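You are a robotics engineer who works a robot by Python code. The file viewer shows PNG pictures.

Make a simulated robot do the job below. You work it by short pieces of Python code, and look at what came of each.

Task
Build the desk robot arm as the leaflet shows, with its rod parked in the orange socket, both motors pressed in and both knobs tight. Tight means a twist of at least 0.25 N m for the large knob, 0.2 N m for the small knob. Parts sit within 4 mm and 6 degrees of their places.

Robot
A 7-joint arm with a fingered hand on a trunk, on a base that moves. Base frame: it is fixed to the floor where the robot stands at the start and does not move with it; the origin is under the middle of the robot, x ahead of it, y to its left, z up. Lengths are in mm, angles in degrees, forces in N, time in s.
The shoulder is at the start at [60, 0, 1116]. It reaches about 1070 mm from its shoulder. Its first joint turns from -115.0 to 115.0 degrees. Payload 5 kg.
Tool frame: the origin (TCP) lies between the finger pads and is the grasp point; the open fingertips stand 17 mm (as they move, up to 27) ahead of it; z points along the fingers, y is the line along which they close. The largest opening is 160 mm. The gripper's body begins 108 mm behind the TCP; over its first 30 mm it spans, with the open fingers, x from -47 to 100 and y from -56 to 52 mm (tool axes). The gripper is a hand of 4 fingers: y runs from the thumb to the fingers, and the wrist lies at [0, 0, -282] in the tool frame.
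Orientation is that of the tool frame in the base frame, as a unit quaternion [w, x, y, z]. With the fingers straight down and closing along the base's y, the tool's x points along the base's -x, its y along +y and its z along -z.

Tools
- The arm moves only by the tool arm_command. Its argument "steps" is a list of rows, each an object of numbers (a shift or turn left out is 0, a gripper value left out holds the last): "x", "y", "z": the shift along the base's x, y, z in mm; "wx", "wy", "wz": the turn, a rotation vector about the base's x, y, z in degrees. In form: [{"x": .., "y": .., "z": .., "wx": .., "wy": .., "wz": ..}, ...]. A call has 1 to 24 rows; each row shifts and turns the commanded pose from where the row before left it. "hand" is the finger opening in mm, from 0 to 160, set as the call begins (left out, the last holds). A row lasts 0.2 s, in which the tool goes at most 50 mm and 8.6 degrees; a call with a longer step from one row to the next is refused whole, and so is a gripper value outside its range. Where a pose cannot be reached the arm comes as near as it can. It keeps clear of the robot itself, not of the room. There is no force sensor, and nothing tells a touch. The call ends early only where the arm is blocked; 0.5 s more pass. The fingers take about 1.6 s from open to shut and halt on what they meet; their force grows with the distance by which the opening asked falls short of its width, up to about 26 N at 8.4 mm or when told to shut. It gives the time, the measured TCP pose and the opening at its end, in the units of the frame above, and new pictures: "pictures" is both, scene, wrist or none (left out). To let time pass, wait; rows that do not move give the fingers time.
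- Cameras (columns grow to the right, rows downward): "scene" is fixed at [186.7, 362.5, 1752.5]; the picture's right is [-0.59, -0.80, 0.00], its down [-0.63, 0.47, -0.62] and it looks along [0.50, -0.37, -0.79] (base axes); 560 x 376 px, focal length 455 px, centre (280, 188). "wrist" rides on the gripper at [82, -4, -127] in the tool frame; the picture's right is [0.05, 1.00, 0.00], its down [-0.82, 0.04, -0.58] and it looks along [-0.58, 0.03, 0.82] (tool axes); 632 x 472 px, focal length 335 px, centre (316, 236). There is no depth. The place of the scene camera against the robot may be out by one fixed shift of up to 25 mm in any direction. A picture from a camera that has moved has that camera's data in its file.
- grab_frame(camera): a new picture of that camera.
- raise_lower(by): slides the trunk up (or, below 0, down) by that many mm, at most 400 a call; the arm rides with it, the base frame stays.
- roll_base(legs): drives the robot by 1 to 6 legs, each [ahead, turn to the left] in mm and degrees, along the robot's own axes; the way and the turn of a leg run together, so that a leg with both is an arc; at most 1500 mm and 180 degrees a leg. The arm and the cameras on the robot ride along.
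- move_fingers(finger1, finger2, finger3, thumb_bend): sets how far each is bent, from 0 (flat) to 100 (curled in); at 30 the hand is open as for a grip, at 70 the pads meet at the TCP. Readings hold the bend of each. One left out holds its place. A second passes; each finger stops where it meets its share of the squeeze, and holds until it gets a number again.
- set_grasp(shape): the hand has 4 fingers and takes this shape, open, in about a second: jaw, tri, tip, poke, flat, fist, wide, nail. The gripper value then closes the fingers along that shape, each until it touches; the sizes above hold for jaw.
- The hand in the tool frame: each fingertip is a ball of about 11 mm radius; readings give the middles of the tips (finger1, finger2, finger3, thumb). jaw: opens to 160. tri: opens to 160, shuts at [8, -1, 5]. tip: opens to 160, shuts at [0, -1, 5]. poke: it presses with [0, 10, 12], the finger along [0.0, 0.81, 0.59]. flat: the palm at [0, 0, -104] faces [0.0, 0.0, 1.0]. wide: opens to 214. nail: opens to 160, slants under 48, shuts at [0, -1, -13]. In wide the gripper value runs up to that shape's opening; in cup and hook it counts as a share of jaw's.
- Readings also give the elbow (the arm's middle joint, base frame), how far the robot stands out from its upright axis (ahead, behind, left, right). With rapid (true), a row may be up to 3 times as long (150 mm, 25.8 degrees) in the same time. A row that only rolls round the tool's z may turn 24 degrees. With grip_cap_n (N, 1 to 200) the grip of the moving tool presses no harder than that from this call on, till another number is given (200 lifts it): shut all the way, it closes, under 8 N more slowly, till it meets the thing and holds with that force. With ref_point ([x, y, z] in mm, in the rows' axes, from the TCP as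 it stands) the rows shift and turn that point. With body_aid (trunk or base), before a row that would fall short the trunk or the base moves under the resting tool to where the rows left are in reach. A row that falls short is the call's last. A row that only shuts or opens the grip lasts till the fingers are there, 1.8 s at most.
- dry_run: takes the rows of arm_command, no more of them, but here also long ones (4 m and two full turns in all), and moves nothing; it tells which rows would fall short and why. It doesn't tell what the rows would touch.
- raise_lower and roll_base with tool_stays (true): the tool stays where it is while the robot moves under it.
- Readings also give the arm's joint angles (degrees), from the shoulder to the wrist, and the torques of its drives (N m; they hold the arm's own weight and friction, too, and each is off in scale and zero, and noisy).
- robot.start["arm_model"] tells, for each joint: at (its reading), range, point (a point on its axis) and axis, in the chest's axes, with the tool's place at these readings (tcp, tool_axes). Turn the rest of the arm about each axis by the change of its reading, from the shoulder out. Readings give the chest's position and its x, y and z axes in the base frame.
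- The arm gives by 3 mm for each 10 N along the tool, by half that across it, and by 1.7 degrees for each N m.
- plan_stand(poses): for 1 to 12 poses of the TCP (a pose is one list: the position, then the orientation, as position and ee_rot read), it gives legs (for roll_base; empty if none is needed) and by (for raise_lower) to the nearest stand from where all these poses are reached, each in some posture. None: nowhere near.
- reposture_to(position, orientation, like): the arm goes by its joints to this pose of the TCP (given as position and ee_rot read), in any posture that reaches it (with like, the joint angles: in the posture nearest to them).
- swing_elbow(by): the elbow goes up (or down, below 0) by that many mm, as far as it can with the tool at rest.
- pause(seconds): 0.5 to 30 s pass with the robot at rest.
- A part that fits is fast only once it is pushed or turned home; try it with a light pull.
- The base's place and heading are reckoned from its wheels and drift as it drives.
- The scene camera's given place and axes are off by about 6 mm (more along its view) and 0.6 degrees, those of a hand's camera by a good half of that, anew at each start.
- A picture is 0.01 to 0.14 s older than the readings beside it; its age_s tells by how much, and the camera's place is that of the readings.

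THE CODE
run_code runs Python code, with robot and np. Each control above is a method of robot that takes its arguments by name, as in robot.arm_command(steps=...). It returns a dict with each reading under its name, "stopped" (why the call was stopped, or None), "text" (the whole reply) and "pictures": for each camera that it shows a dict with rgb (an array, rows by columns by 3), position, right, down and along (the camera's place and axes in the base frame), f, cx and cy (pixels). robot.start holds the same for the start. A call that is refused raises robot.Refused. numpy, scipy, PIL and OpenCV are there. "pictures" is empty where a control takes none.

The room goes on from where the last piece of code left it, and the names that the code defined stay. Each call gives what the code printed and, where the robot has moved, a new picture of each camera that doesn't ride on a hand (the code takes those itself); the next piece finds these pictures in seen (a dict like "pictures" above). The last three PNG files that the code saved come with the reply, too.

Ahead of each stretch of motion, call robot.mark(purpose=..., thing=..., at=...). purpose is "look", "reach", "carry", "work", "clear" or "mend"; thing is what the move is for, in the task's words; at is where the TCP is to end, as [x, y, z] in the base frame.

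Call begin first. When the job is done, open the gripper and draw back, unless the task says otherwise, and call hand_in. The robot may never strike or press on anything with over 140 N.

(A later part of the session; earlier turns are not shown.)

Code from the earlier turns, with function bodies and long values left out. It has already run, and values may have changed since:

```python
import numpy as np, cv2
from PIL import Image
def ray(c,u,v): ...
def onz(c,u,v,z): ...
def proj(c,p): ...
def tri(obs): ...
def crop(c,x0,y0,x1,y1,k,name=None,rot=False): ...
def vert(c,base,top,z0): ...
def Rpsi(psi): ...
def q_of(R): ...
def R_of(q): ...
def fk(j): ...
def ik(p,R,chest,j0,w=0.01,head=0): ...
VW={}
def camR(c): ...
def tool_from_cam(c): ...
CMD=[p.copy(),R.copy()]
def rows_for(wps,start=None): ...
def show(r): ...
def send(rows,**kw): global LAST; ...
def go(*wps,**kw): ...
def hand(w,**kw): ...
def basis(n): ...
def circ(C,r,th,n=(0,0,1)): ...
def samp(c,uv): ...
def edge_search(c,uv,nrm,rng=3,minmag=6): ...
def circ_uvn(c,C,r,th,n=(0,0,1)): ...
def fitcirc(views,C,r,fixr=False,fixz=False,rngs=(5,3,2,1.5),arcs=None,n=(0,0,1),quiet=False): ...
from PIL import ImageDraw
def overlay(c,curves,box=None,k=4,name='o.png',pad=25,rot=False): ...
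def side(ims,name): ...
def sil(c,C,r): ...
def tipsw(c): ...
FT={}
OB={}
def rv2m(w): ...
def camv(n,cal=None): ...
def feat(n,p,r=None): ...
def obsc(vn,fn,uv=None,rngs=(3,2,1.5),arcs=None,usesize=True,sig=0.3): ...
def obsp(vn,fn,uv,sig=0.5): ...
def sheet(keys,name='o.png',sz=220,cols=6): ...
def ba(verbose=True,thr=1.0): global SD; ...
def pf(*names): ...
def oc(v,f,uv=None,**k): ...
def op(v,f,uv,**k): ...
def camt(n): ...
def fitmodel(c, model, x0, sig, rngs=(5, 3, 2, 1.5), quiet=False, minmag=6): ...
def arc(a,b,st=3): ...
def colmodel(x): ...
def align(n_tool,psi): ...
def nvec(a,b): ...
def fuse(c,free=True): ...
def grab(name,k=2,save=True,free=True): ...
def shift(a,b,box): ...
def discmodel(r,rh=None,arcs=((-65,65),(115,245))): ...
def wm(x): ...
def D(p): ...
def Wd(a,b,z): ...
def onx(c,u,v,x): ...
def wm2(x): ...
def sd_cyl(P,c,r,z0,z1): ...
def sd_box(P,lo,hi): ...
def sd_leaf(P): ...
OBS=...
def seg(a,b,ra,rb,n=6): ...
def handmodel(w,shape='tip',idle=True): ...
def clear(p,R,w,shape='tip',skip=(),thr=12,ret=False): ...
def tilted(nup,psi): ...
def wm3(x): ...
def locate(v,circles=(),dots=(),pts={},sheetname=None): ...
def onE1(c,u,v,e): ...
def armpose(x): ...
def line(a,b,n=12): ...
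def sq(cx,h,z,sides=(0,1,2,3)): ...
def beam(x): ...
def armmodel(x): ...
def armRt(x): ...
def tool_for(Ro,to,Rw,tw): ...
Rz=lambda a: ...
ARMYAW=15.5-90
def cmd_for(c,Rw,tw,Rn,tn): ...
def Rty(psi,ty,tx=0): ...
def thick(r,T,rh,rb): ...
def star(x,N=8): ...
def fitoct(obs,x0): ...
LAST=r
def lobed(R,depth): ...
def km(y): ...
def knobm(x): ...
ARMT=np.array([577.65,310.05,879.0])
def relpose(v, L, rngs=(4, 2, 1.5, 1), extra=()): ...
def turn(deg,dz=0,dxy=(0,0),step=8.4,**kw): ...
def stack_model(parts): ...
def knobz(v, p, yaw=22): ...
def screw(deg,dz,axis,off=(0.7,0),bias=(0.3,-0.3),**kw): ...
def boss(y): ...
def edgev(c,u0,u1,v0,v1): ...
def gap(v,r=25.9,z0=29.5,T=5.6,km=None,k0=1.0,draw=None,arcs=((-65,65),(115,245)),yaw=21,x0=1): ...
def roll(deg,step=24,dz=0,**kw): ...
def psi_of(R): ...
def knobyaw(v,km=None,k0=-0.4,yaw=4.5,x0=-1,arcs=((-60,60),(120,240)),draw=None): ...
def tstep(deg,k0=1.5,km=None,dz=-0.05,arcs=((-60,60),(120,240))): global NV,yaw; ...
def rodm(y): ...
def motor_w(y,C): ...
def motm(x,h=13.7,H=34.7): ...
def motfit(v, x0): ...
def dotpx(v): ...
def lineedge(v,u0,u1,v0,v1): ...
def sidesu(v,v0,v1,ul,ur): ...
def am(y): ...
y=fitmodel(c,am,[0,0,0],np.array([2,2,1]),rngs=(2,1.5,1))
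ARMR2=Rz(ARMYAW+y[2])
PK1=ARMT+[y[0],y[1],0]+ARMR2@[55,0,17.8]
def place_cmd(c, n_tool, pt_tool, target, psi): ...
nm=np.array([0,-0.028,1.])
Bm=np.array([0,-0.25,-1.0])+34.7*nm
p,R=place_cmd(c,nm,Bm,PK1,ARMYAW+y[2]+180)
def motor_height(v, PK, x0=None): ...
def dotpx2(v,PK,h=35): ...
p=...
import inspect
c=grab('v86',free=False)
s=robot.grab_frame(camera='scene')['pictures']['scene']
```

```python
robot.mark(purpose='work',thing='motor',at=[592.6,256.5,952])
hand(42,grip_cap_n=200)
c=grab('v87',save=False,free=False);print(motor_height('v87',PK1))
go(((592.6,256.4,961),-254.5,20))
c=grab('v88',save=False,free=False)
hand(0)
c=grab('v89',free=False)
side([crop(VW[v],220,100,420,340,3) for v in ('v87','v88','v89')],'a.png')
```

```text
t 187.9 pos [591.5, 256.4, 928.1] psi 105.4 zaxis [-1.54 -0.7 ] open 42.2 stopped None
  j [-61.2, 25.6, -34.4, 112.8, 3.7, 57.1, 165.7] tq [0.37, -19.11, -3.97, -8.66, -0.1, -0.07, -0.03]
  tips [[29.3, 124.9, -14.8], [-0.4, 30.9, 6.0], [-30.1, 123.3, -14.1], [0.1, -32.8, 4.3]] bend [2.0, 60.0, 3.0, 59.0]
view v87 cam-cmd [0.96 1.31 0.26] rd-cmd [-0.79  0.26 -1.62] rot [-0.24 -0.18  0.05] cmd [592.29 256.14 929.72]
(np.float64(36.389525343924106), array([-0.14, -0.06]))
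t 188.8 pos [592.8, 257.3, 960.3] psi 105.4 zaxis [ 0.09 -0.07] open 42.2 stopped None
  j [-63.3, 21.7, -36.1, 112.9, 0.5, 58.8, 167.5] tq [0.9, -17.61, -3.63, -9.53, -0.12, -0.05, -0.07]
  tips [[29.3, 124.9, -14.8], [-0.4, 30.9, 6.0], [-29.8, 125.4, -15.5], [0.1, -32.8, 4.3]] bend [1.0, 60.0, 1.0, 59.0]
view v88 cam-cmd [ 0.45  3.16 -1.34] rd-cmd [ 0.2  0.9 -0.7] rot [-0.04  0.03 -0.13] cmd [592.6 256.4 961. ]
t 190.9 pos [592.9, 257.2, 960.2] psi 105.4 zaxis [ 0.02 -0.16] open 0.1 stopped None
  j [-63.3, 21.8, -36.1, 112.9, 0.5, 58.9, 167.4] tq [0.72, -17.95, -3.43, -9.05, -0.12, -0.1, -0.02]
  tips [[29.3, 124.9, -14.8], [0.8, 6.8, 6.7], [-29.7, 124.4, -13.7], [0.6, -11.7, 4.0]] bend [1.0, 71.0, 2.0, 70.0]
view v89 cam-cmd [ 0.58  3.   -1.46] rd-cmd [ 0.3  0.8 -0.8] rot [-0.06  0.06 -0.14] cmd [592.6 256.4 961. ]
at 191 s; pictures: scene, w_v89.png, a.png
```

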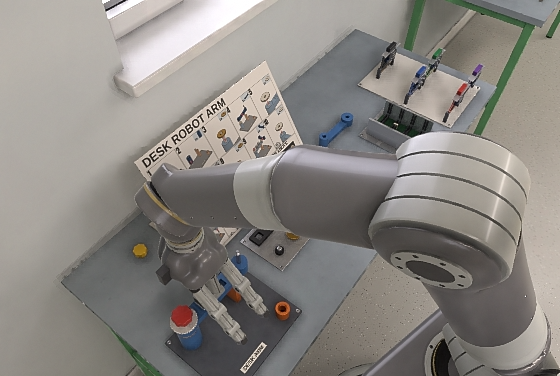

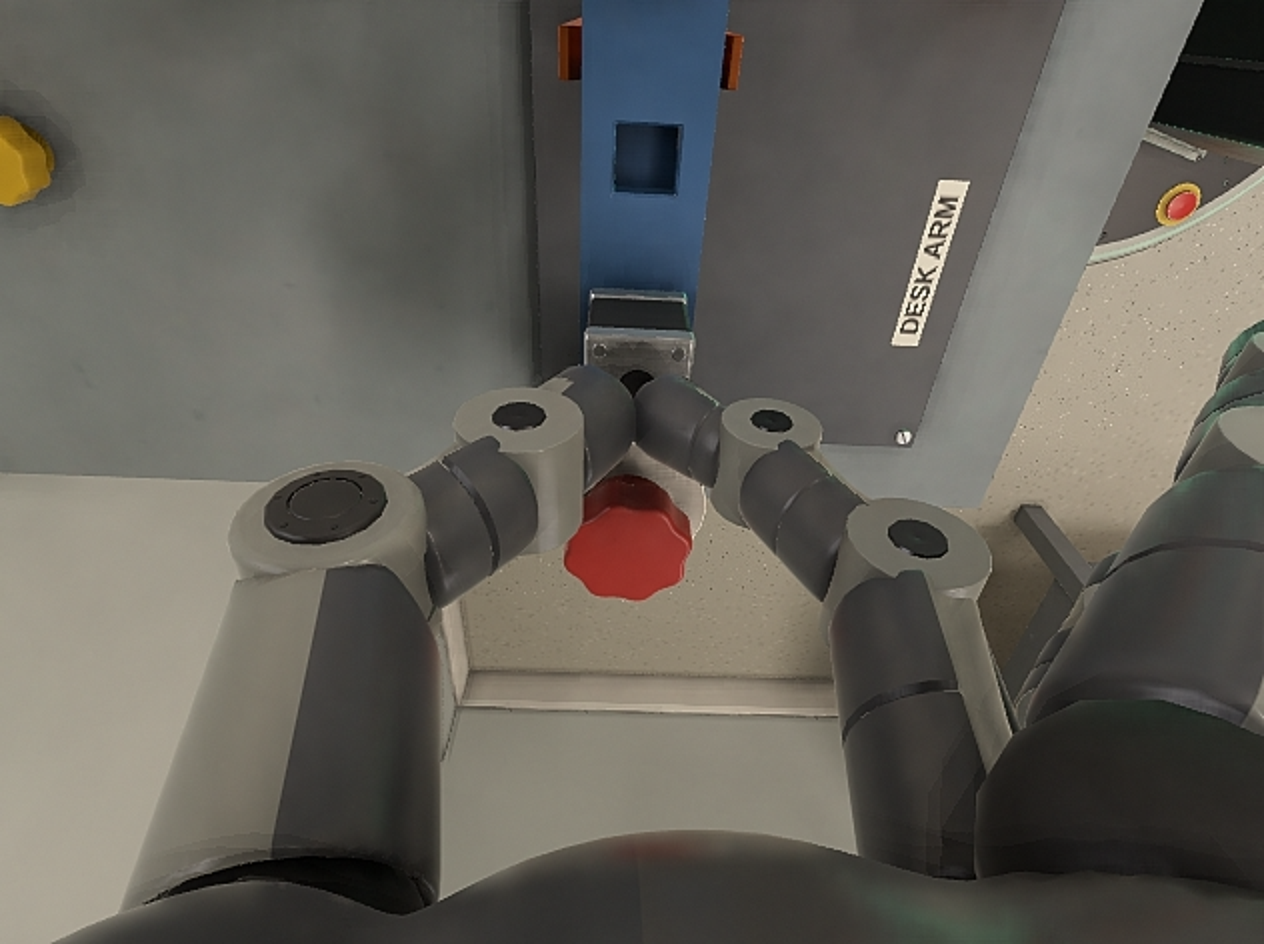

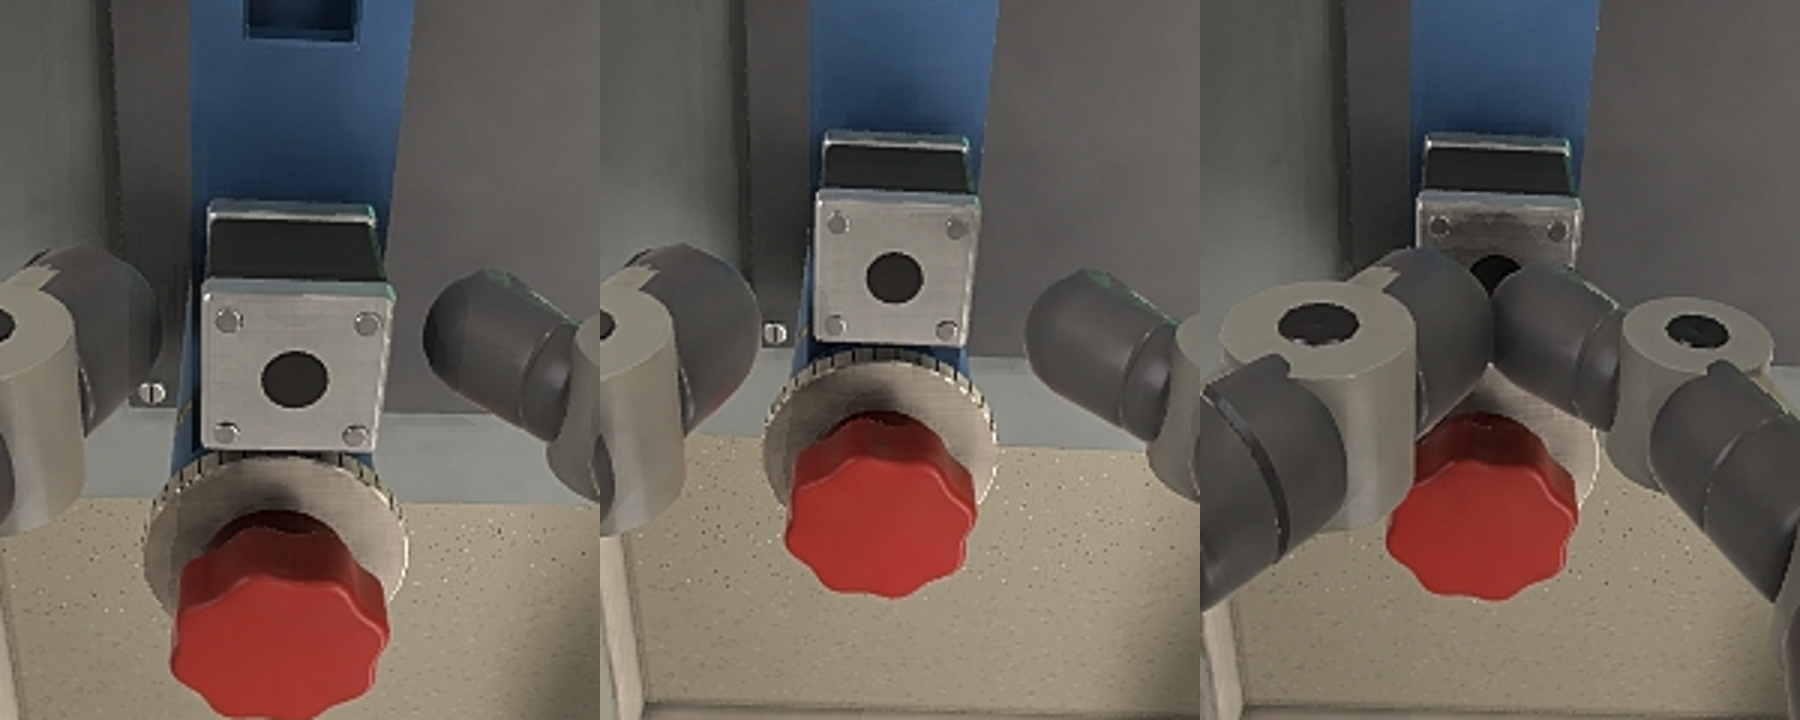

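```python
print(fitcirc([camt('v88')],[0,0,28],4.85,fixz=True,rngs=(8,4,2,1),quiet=True))
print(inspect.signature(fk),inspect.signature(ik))
tq0=np.array(LAST['joint torques']);j0=np.array(LAST['joint angles'])
def Fz(tq0,r=None):
    r=r or LAST
    j=np.array(r['joint angles'],float);J=[]
    for i in range(7):
        d=np.zeros(7);d[i]=.1
        J.append((fk(j+d)[0]-fk(j-d)[0])/np.radians(.2)/1000)
    J=np.array(J);dt=np.array(r['joint torques'])-tq0
    w=np.array([1,1,1,1,3,3,0.0])
    f=np.linalg.lstsq(J[:,2:3]*w[:,None],dt*w,rcond=None)[0]
    return float(-f[0])
print(fk(j0))
go(((592.6,256.0,951),-254.5,5));print('F',Fz(tq0));c=grab('v90',save=False,free=False)
go(((592.6,256.0,946),-254.5,2.5));print('F',Fz(tq0));c=grab('v91',save=False,free=False)
side([crop(VW[v],220,40,420,340,3) for v in ('v89','v90','v91')],'a.png')
```

```text
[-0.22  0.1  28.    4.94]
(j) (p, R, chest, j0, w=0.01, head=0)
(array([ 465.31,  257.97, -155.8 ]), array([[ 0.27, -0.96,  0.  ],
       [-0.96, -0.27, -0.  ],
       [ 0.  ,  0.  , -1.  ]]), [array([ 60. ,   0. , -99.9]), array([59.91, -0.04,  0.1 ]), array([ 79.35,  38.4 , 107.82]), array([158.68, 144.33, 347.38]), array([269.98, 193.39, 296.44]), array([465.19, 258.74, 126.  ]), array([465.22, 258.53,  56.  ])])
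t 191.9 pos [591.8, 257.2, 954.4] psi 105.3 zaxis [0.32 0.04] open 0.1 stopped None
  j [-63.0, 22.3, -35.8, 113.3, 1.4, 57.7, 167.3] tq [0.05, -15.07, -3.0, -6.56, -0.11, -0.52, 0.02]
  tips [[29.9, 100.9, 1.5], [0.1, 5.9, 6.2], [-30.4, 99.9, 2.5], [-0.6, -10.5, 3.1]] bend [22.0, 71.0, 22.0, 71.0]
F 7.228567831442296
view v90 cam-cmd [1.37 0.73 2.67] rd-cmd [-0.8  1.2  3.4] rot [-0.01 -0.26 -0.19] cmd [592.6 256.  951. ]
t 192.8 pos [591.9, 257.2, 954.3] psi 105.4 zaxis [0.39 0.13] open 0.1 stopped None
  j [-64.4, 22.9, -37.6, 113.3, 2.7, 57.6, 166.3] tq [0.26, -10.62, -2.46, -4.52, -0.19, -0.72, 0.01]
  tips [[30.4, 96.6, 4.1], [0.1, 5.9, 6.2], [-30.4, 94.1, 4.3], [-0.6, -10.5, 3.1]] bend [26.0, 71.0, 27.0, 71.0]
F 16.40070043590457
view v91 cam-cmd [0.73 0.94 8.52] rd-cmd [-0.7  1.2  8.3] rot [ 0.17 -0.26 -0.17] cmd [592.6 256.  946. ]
at 193 s; pictures: scene, a.png
```

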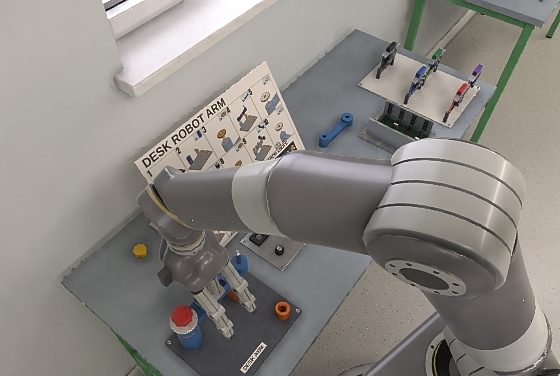

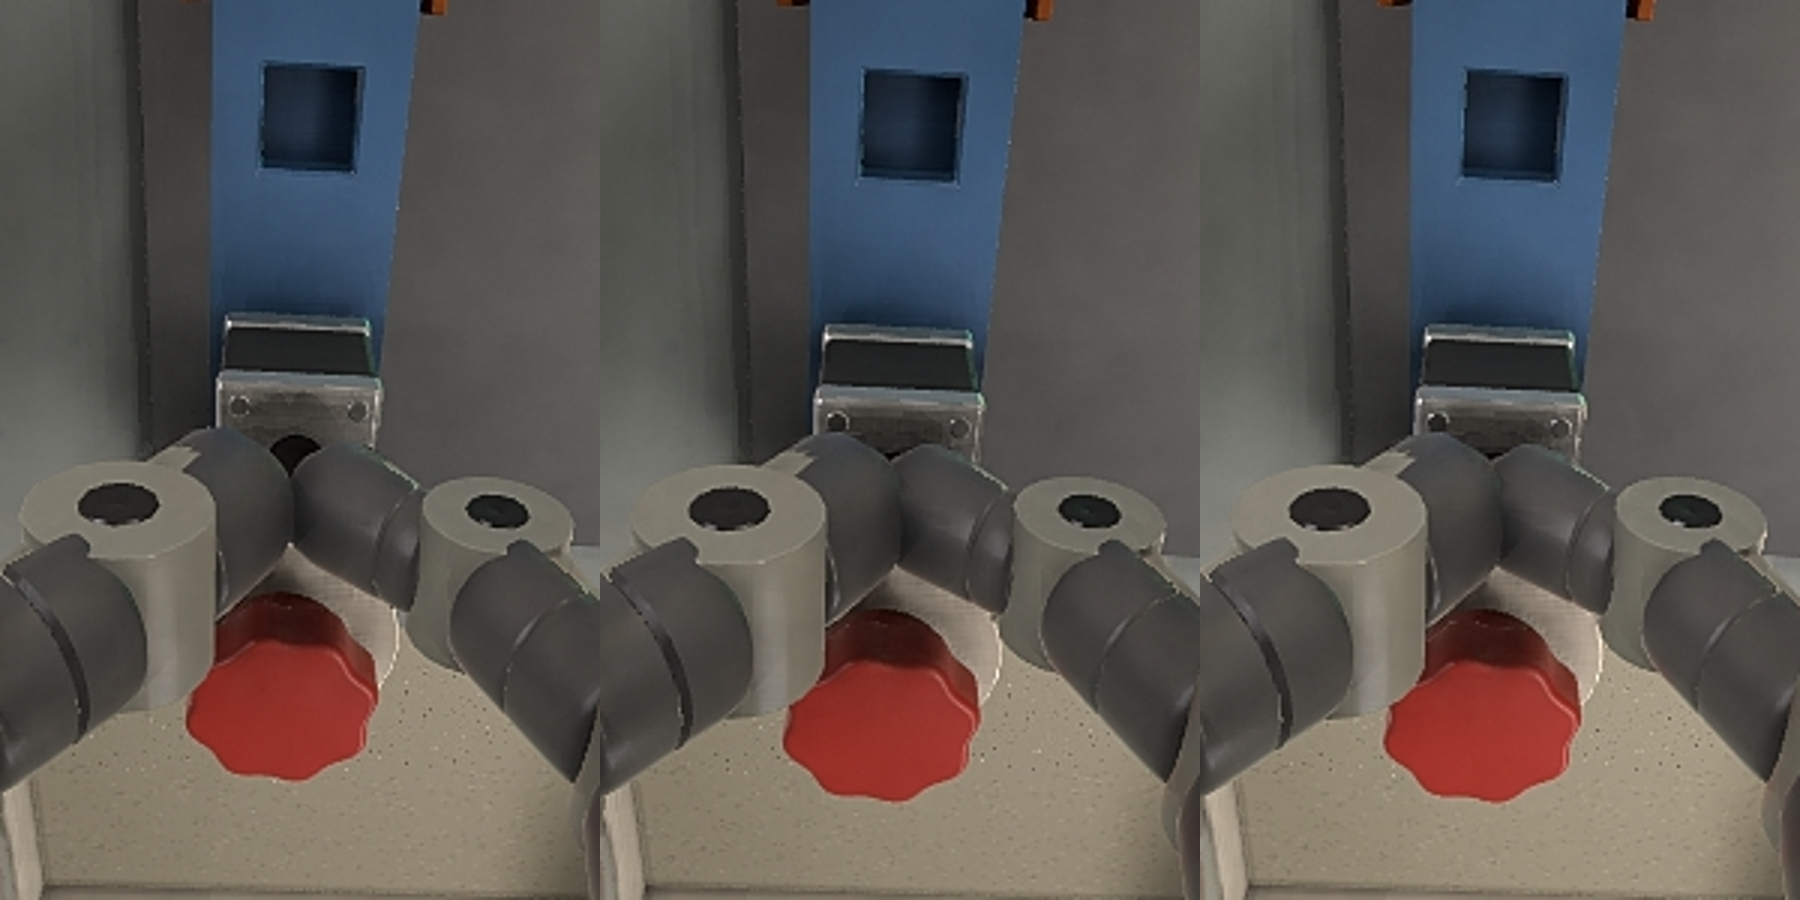

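```python
go(((592.6,256.0,938),-254.5,3));print('F',Fz(tq0));c=grab('v92',save=False,free=False)
side([crop(VW[v],220,40,420,340,3) for v in ('v90','v91','v92')],'a.png')
def edges(v,u0=308,u1=326):
    c=VW[v];im=c['rgb'].astype(float)[30:200,u0:u1].mean(1);g=np.linalg.norm(np.diff(im,axis=0),axis=1)
    o=[]
    for i in range(1,len(g)-1):
        if g[i]>14 and g[i]>=g[i-1] and g[i]>g[i+1]:
            w=g[i-1:i+2];o.append(round(31+float((np.arange(i-1,i+2)*w).sum()/w.sum()),2))
    return o
for v in ('v89','v90','v91','v92'): print(v,edges(v))
```

```text
t 193.8 pos [593.1, 256.7, 952.8] psi 105.3 zaxis [0.69 0.34] open 0.1 stopped None
  j [-65.9, 23.4, -39.4, 113.5, 4.1, 57.3, 165.3] tq [0.85, -3.3, -0.92, 1.47, -0.28, -0.95, 0.01]
  tips [[29.8, 94.0, 4.3], [-0.2, 6.7, 4.5], [-30.4, 94.1, 4.3], [-0.6, -10.5, 3.1]] bend [27.0, 71.0, 27.0, 71.0]
F 34.862686308412556
view v92 cam-cmd [ 1.25  1.31 16.27] rd-cmd [ 0.5  0.7 14.8] rot [ 0.3  -0.55 -0.15] cmd [592.6 256.  938. ]
v89 [61.16, 96.59, 144.98, 148.35, 149.71, 164.03, 170.78, 173.65, 185.17, 186.72, 191.12]
v90 [63.13, 64.87, 99.72, 149.04, 151.76, 154.04, 169.24, 175.34, 179.23, 192.05]
v91 [63.15, 64.79, 99.69, 149.07, 151.92, 153.97, 169.72, 175.19, 179.34, 192.33]
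v92 [63.09, 64.89, 96.93, 99.93, 149.0, 153.81, 170.04, 176.6, 179.78, 189.7, 192.95]
at 194 s; pictures: scene, a.png
```

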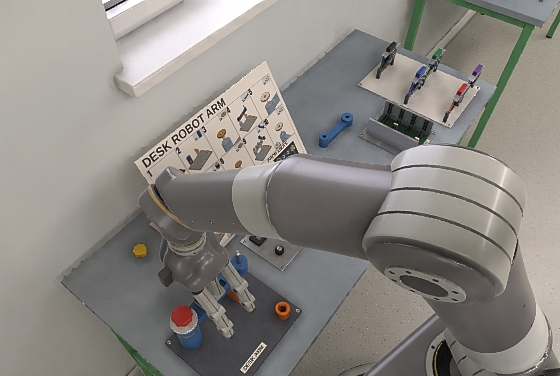

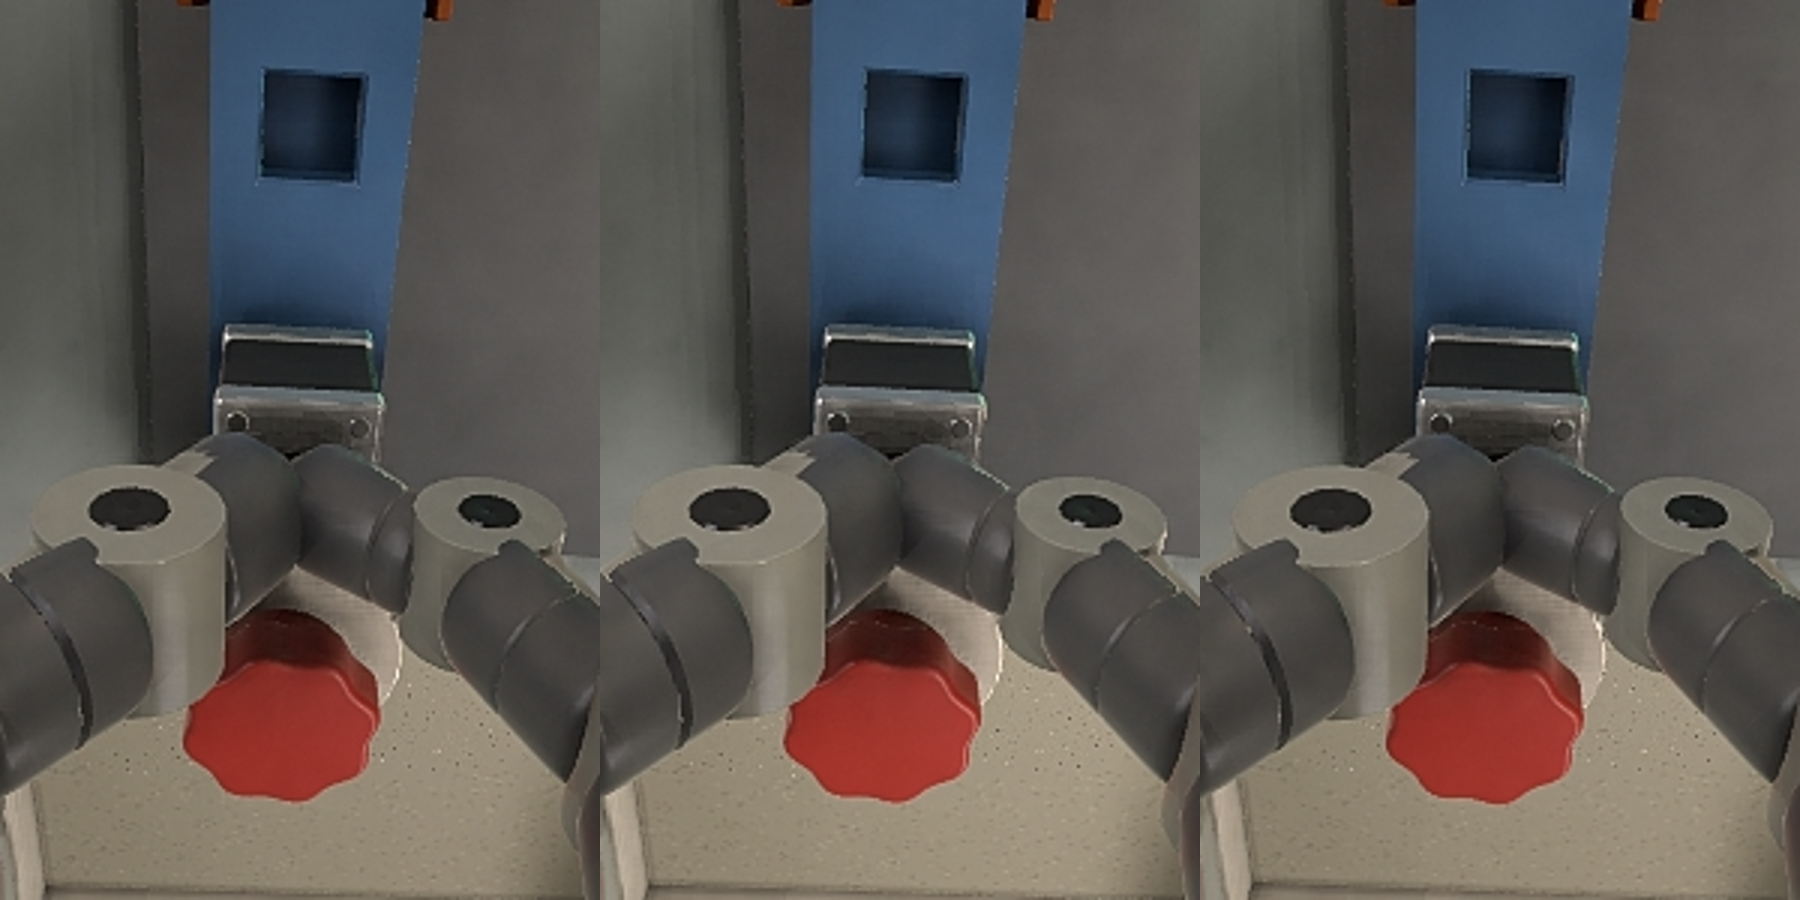

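```python
robot.mark(purpose='clear',thing='motor',at=[592.6,256.4,961])
go(((592.6,256.4,961),-254.5,12));c=grab('v93',save=False,free=False)
for v in ('v88','v89','v93'): print(v,edges(v))
side([crop(VW[v],270,40,370,200,6) for v in ('v89','v93')],'a.png')
# plan to motor 2
PM=-254.5
print(FT['m2'],D(FT['m2'][:3]))
for z in (1000,900,860,845.5): clear(np.array([713.3,-4.1,z]),Rpsi(PM),46,'tip',skip=('m1','m2'),thr=15)
```

```text
t 194.7 pos [592.6, 256.7, 959.7] psi 105.5 zaxis [ 0.02 -0.16] open 0.1 stopped None
  j [-66.3, 22.6, -39.9, 113.0, 2.5, 59.4, 165.5] tq [0.48, -18.41, -4.18, -9.05, -0.22, -0.05, -0.07]
  tips [[29.8, 94.0, 4.3], [0.3, 6.2, 4.4], [-30.4, 94.1, 4.3], [-0.6, -10.5, 3.1]] bend [27.0, 72.0, 27.0, 71.0]
view v93 cam-cmd [ 1.8   0.86 -0.29] rd-cmd [ 0.   0.3 -1.3] rot [-0.13 -0.03 -0.14] cmd [592.6 256.4 961. ]
v88 [60.24, 61.63, 96.01, 143.96, 147.22, 148.81, 163.83, 167.4, 184.74, 186.77]
v89 [61.16, 96.59, 144.98, 148.35, 149.71, 164.03, 170.78, 173.65, 185.17, 186.72, 191.12]
v93 [62.19, 95.09, 97.75, 145.81, 149.82, 164.99, 170.02, 174.81, 185.85, 190.2, 191.88]
[713.31  -4.1  846.18   4.8 ] [ 686.27 -194.58  846.18]
[]
[]
[]
[(10.5, 'cam', 'rod'), (12.3, 'f2', 'bS'), (13.5, 'palm', 'rod')]
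at 195 s; pictures: scene, a.png
```

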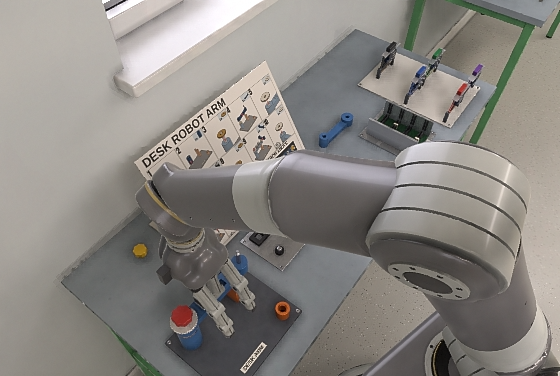

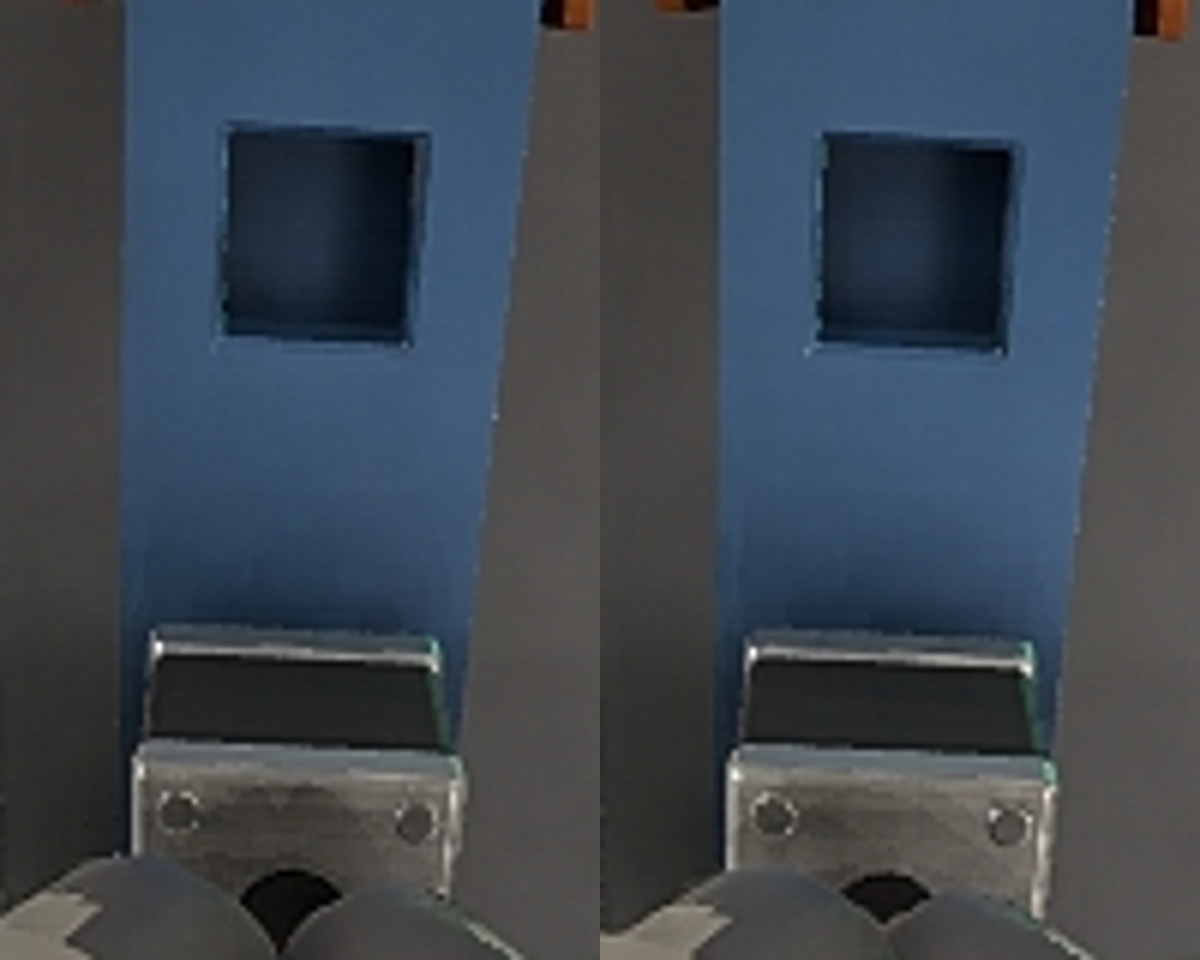

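```python
robot.mark(purpose='work',thing='motor',at=[592.6,256.4,935])
hand(42)
go(((592.5,256.2,933),-254.5,15))
hand(0,grip_cap_n=3)
c=grab('v94',save=False,free=False);tq0=np.array(LAST['joint torques'])
go(((592.5,256.2,937),None,2));print('F',Fz(tq0))
c=grab('v95',save=False,free=False)
for v in ('v94','v95'): print(v,edges(v),dotpx(v))
side([crop(VW[v],250,60,390,260,5) for v in ('v94','v95')],'a.png')
```

```text
t 195.8 pos [592.2, 256.5, 960.2] psi 105.5 zaxis [ 0.02 -0.16] open 41.4 stopped None
  j [-66.3, 22.6, -39.9, 113.0, 2.4, 59.4, 165.5] tq [0.42, -17.36, -3.95, -9.0, -0.1, -0.2, -0.04]
  tips [[29.5, 124.4, -15.1], [0.7, 30.6, 5.7], [-30.1, 120.9, -11.8], [0.5, -33.9, 4.1]] bend [2.0, 60.0, 4.0, 60.0]
t 196.7 pos [592.3, 256.4, 933.1] psi 105.5 zaxis [ 0.02 -0.16] open 41.5 stopped None
  j [-66.4, 25.8, -40.1, 114.2, 7.2, 55.7, 163.7] tq [0.72, -17.58, -4.28, -8.92, -0.05, -0.27, -0.08]
  tips [[29.5, 124.4, -15.1], [0.7, 30.6, 5.7], [-29.5, 124.4, -15.2], [0.5, -33.9, 4.1]] bend [2.0, 60.0, 1.0, 59.0]
t 198.2 pos [592.0, 256.4, 931.2] psi 105.5 zaxis [ 0.02 -0.16] open 24.3 stopped None
  j [-66.2, 25.9, -40.0, 114.1, 7.3, 55.7, 163.6] tq [0.65, -18.48, -4.79, -9.18, -0.07, -0.25, -0.07]
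  tips [[29.6, 116.4, -7.2], [-0.1, 22.0, 6.1], [-30.4, 115.0, -6.6], [-0.5, -25.4, 4.7]] bend [9.0, 64.0, 10.0, 64.0]
view v94 cam-cmd [ 0.    2.07 -1.24] rd-cmd [-0.5  0.2 -1.8] rot [-0.06  0.1  -0.07] cmd [592.5 256.2 933. ]
t 199.1 pos [593.3, 258.4, 934.8] psi 105.5 zaxis [ 0.02 -0.16] open 24.0 stopped None
  j [-66.5, 25.5, -40.2, 114.0, 6.8, 56.2, 163.8] tq [-0.38, -20.12, -4.93, -9.88, -0.09, -0.14, 0.0]
  tips [[29.4, 111.5, -3.6], [-0.7, 23.5, 7.4], [-30.6, 110.2, -4.0], [-0.5, -25.4, 4.7]] bend [14.0, 64.0, 14.0, 64.0]
F -3.3670650605751398
view v95 cam-cmd [ 0.85  1.43 -1.08] rd-cmd [ 0.8  2.2 -2.2] rot [-0.13  0.01 -0.11] cmd [592.5 256.2 937. ]
v94 [70.21, 106.96, 110.86, 112.82, 164.07, 169.87, 190.1, 194.09] [318.23 223.14]
v95 [69.04, 104.89, 108.23, 161.15, 166.86, 186.0, 190.14] [318.59 218.82]
at 199 s; pictures: scene, a.png
```

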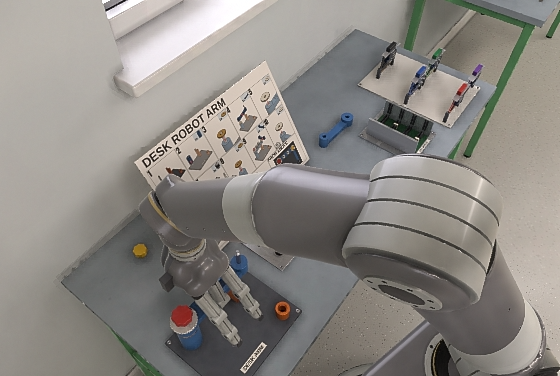

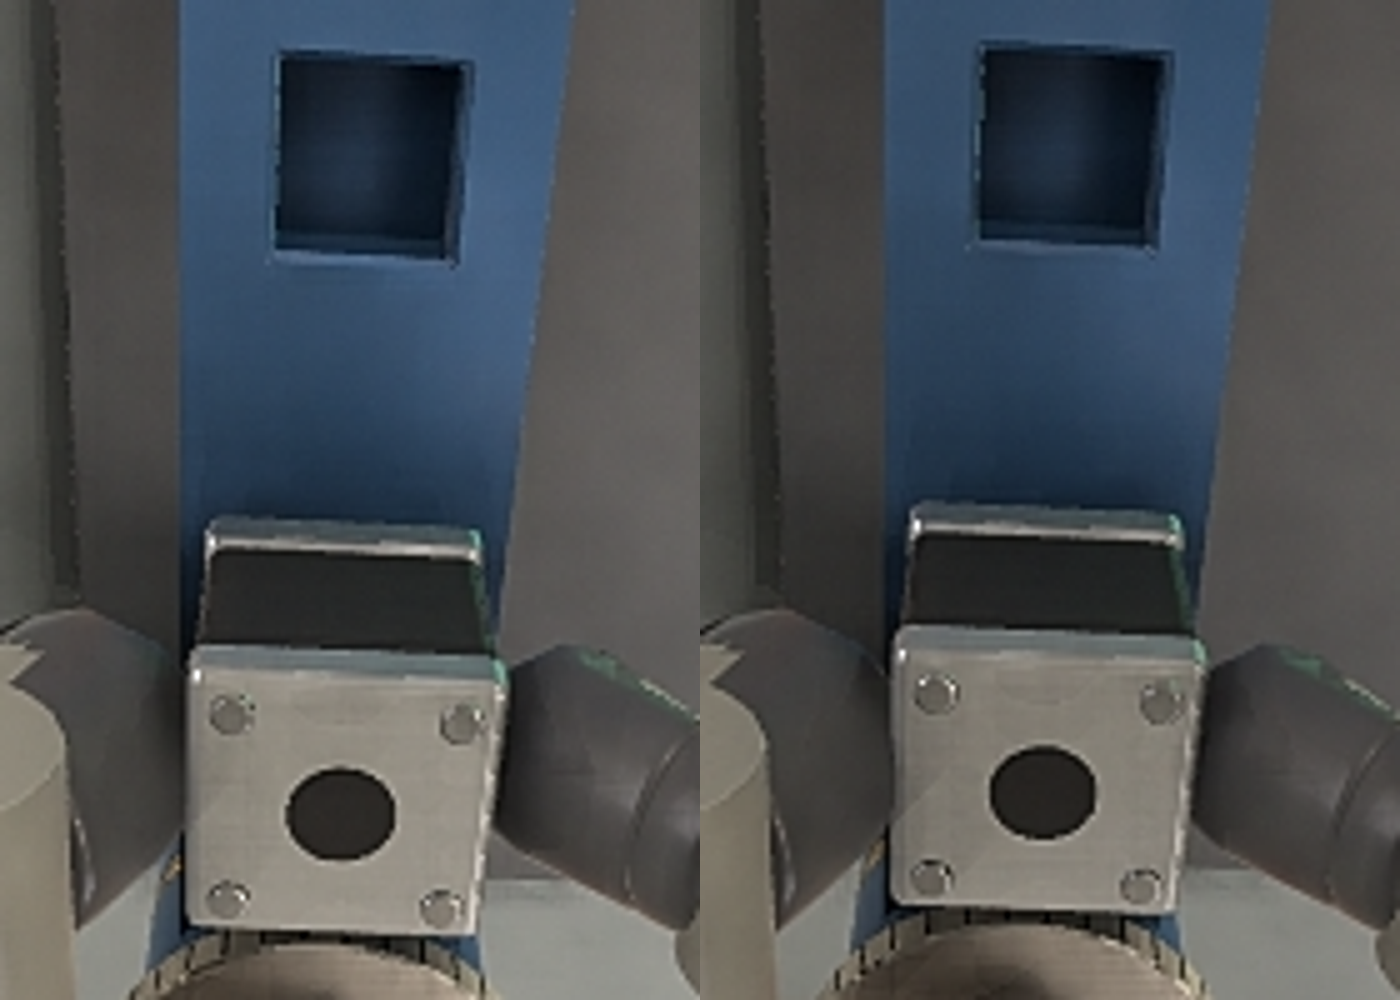

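```python
robot.mark(purpose='clear',thing='motor',at=[600,240,988])
hand(46,grip_cap_n=200)
robot.mark(purpose='reach',thing='motor',at=[713.3,-4.1,846])
OBS['m1']=None;del OBS['m1']
go(((594,253,968),-254.5,35),((606,226,990),None,40),((668,92,988),None,45),((705,12,930),None,45),((713.3,-4.1,885),None,40))
c=grab('v96')
c=locate('v96',circles=('bS','wS'),dots=('m2',),sheetname='a.png')
print(FT['m2'],c['p'],psi_of(c['R']))
```

```text
t 200.6 pos [591.9, 259.0, 936.6] psi 105.5 zaxis [ 0.02 -0.16] open 44.7 stopped None
  j [-66.5, 25.4, -40.3, 113.9, 6.7, 56.3, 163.8] tq [0.17, -18.19, -4.48, -8.39, -0.07, -0.14, -0.07]
  tips [[30.0, 121.8, -12.2], [-0.1, 32.8, 5.3], [-30.4, 124.4, -15.3], [-0.3, -35.4, 4.0]] bend [3.0, 59.0, 2.0, 59.0]
t 203.3 pos [711.1, -3.1, 885.0] psi 105.5 zaxis [-0.07 -0.09] open 45.1 stopped None
  j [-30.4, 36.6, -38.7, 107.0, 15.9, 55.0, 125.7] tq [0.48, -21.8, -6.26, -8.11, -0.08, -0.26, -0.01]
  tips [[30.0, 121.8, -12.2], [-0.1, 32.8, 5.3], [-29.7, 125.2, -14.7], [0.5, -36.6, 4.3]] bend [3.0, 59.0, 1.0, 59.0]
view v96 cam-cmd [-2.02  0.52  0.68] rd-cmd [-2.2  1.   0. ] rot [-0.01  0.21 -0.15] cmd [713.3  -4.1 885. ]
v96 res {'bS': [-0.2, 0.1], 'wS': [0.0, 0.0], 'm2': [0.2, -0.3]} tcp-cmd [-0.99  0.1  -0.42]
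[713.32  -4.04 846.23   4.8 ] [712.31  -4.   884.58] 105.38425468297908
at 203 s; pictures: scene, w_v96.png, a.png
```

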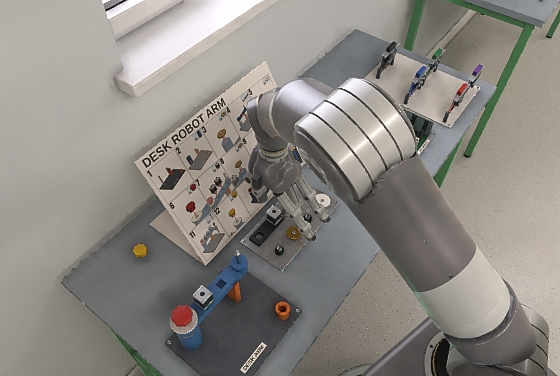

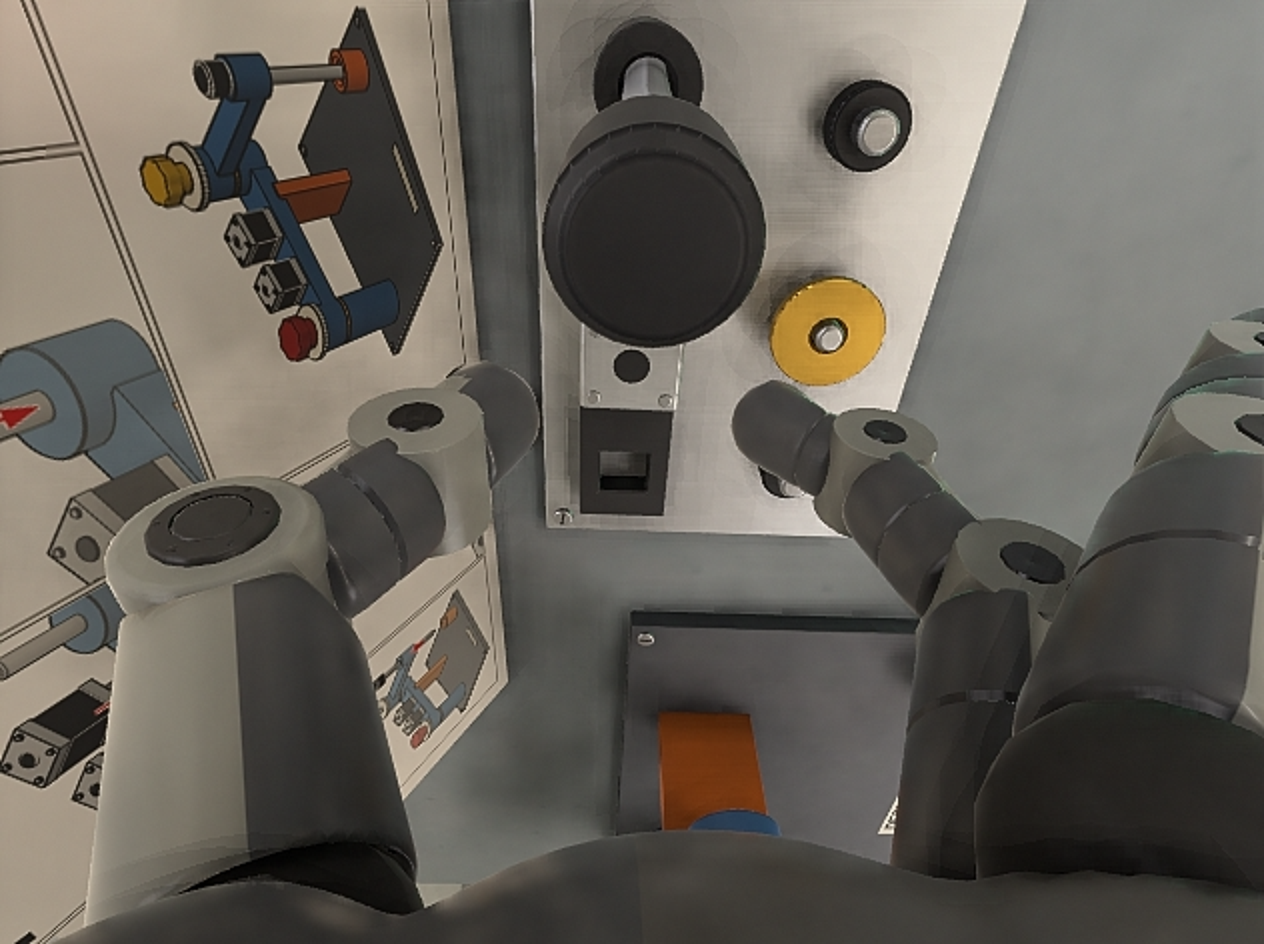

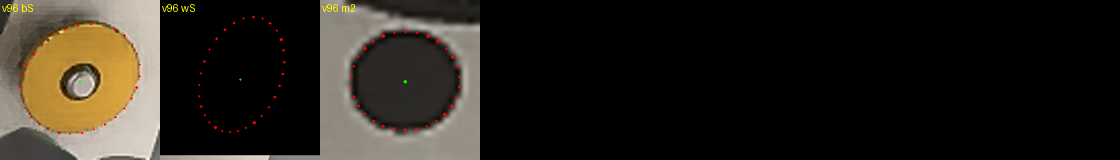

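```python
OB.pop(('v96','wS'),None);ba(False);c=camv('v96');print(c['p']-VW['v96']['cmd'][0])
def headm(x,r=10):
    return [circ(x[:3],r*.8,arc(0,354,6))]
o,d=ray(c,327,122);print(o,d)
for z in (940,945,950): 
    P=onz(c,327,123,z) if 'onz' in globals() else None;print(P,D(P))
crop(c,250,0,410,200,6,'a.png')
```

```text
[-0.96  0.07 -0.39]
[ 739.94  -81.3  1011.32] [-0.12  0.26 -0.96]
[730.64 -61.84 940.  ] [ 687.54 -254.84  940.  ]
[731.29 -63.2  945.  ] [ 687.8  -256.33  945.  ]
[731.94 -64.57 950.  ] [ 688.07 -257.82  950.  ]
at 203 s; pictures: a.png
```

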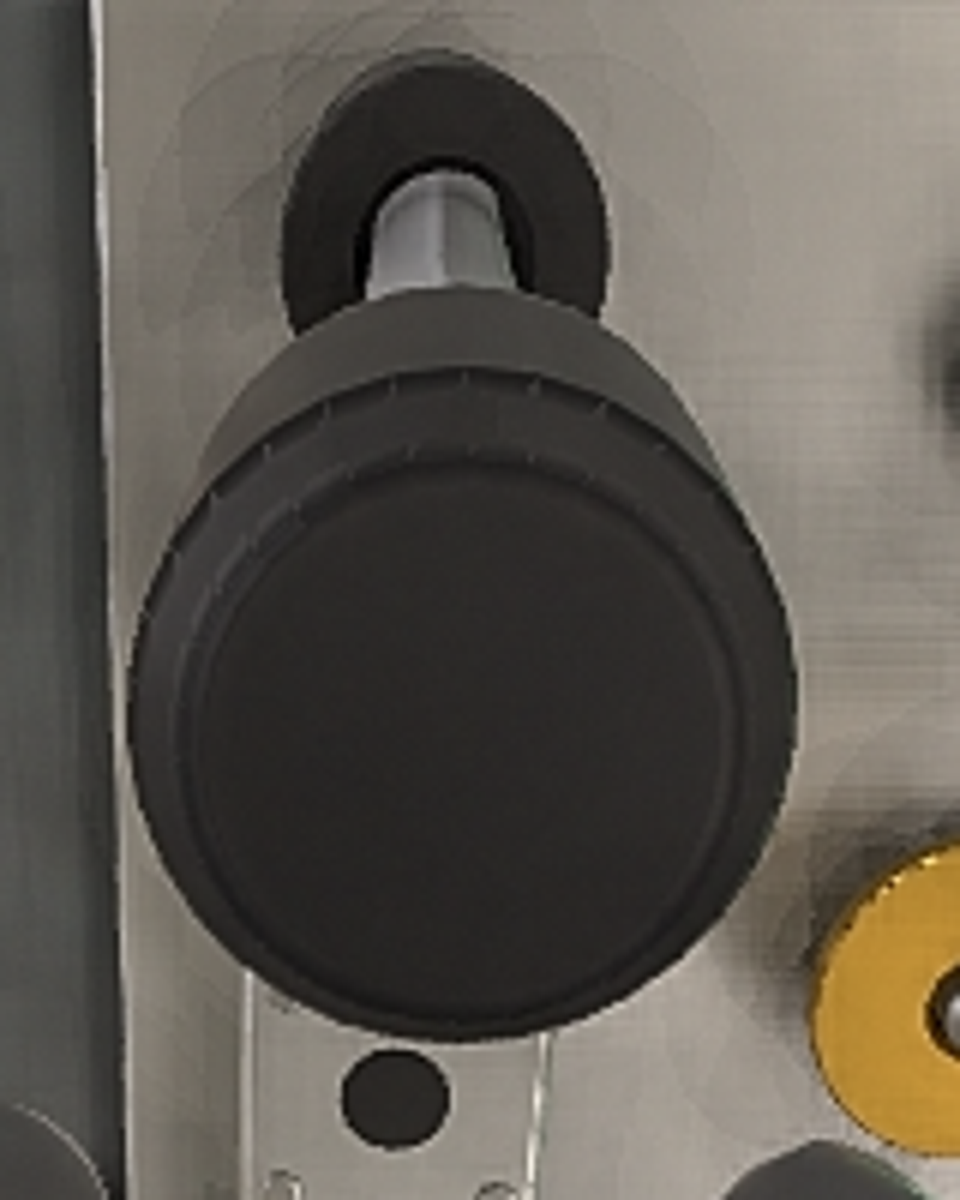

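```python
P=np.array([731.3,-64,946]);ims=[];names=[]
for v in VW:
    try: c=camv(v)
    except Exception as e: continue
    dz=(P-c['position'])@c['along']
    if dz<20: continue
    uv=proj(c,P);H,W=c['rgb'].shape[:2]
    if 10<uv[0]<W-10 and 10<uv[1]<H-10 and dz<330:
        s=int(335*28/dz);im=overlay(c,[circ(P,10,arc(0,345,15))],box=[int(uv[0]-s),int(uv[1]-s),int(uv[0]+s),int(uv[1]+s)],k=max(1,int(300/s/2+1)),name=None).resize((260,260))
        ImageDraw.Draw(im).text((2,2),'%s %.0f'%(v,dz),fill='yellow');ims.append(im);names.append(v)
print(names)
o=Image.new('RGB',(260*6,260*((len(ims)+5)//6)))
for i,im in enumerate(ims): o.paste(im,(260*(i%6),260*(i//6)))
o.save('a.png')
```

```text
['v2', 'v34', 'v96']
at 203 s; pictures: a.png
```

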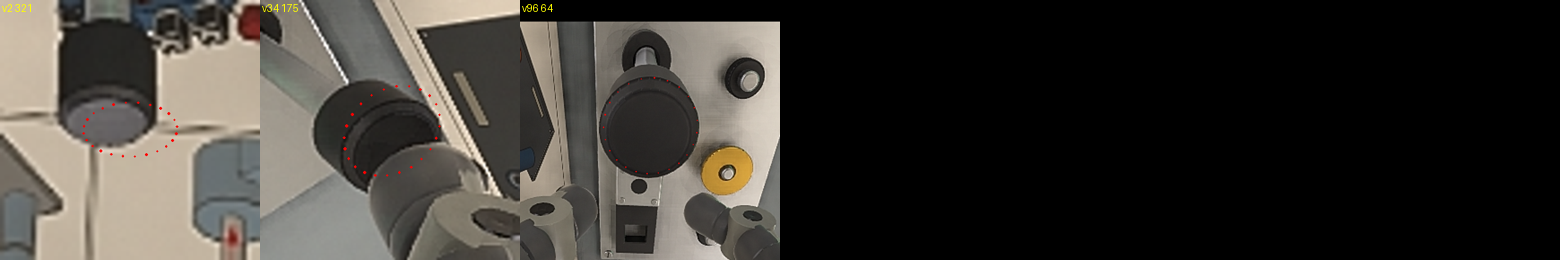

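```python
robot.mark(purpose='reach',thing='motor',at=[713.6,-4.2,846.7])
go(((713.6,-4.2,858),None,27),((713.6,-4.2,846.8),None,11))
tq0=np.array(LAST['joint torques'])
hand(0,grip_cap_n=8)
c=grab('v97',free=False)
robot.mark(purpose='carry',thing='motor',at=[605.4,210.7,955])
go(((713.6,-4.2,866),None,7))
c=grab('v98',free=False)
side([crop(VW[v],160,0,480,320,3) for v in ('v97','v98')],'a.png')
```

```text
t 204.4 pos [713.3, -3.6, 846.5] psi 105.5 zaxis [ 0.02 -0.16] open 45.1 stopped None
  j [-28.5, 40.3, -36.3, 107.3, 20.4, 50.7, 124.7] tq [0.7, -23.21, -6.24, -7.22, -0.06, -0.21, -0.1]
  tips [[30.0, 121.8, -12.2], [-0.1, 32.8, 5.3], [-29.7, 125.2, -14.7], [0.5, -36.6, 4.3]] bend [3.0, 59.0, 1.0, 59.0]
t 206.1 pos [713.1, -3.8, 846.3] psi 105.5 zaxis [ 0.02 -0.16] open 24.0 stopped None
  j [-28.5, 40.3, -36.3, 107.3, 20.4, 50.6, 124.7] tq [0.24, -23.6, -6.42, -7.54, -0.16, -0.15, -0.02]
  tips [[30.1, 111.3, -5.2], [0.6, 21.5, 6.4], [-30.5, 112.1, -5.2], [-0.2, -24.0, 3.2]] bend [14.0, 64.0, 12.0, 64.0]
view v97 cam-cmd [ 0.24  1.36 -0.71] rd-cmd [-0.5  0.4 -0.5] rot [-0.07 -0.05 -0.08] cmd [713.6  -4.2 846.8]
t 207.1 pos [712.2, -3.2, 864.6] psi 105.5 zaxis [ 0.09 -0.07] open 24.1 stopped None
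  j [-29.6, 38.5, -37.7, 107.2, 18.3, 52.8, 125.1] tq [0.36, -22.2, -6.23, -7.96, -0.22, -0.08, 0.0]
  tips [[29.8, 95.0, 3.9], [0.6, 21.5, 6.4], [-30.3, 94.6, 3.6], [-0.2, -24.0, 3.2]] bend [27.0, 64.0, 25.0, 64.0]
view v98 cam-cmd [ 0.19  1.63 -0.58] rd-cmd [-1.4  1.  -1.4] rot [-0.05 -0.04 -0.13] cmd [713.6  -4.2 866. ]
at 207 s; pictures: scene, w_v97.png, w_v98.png, a.png
```

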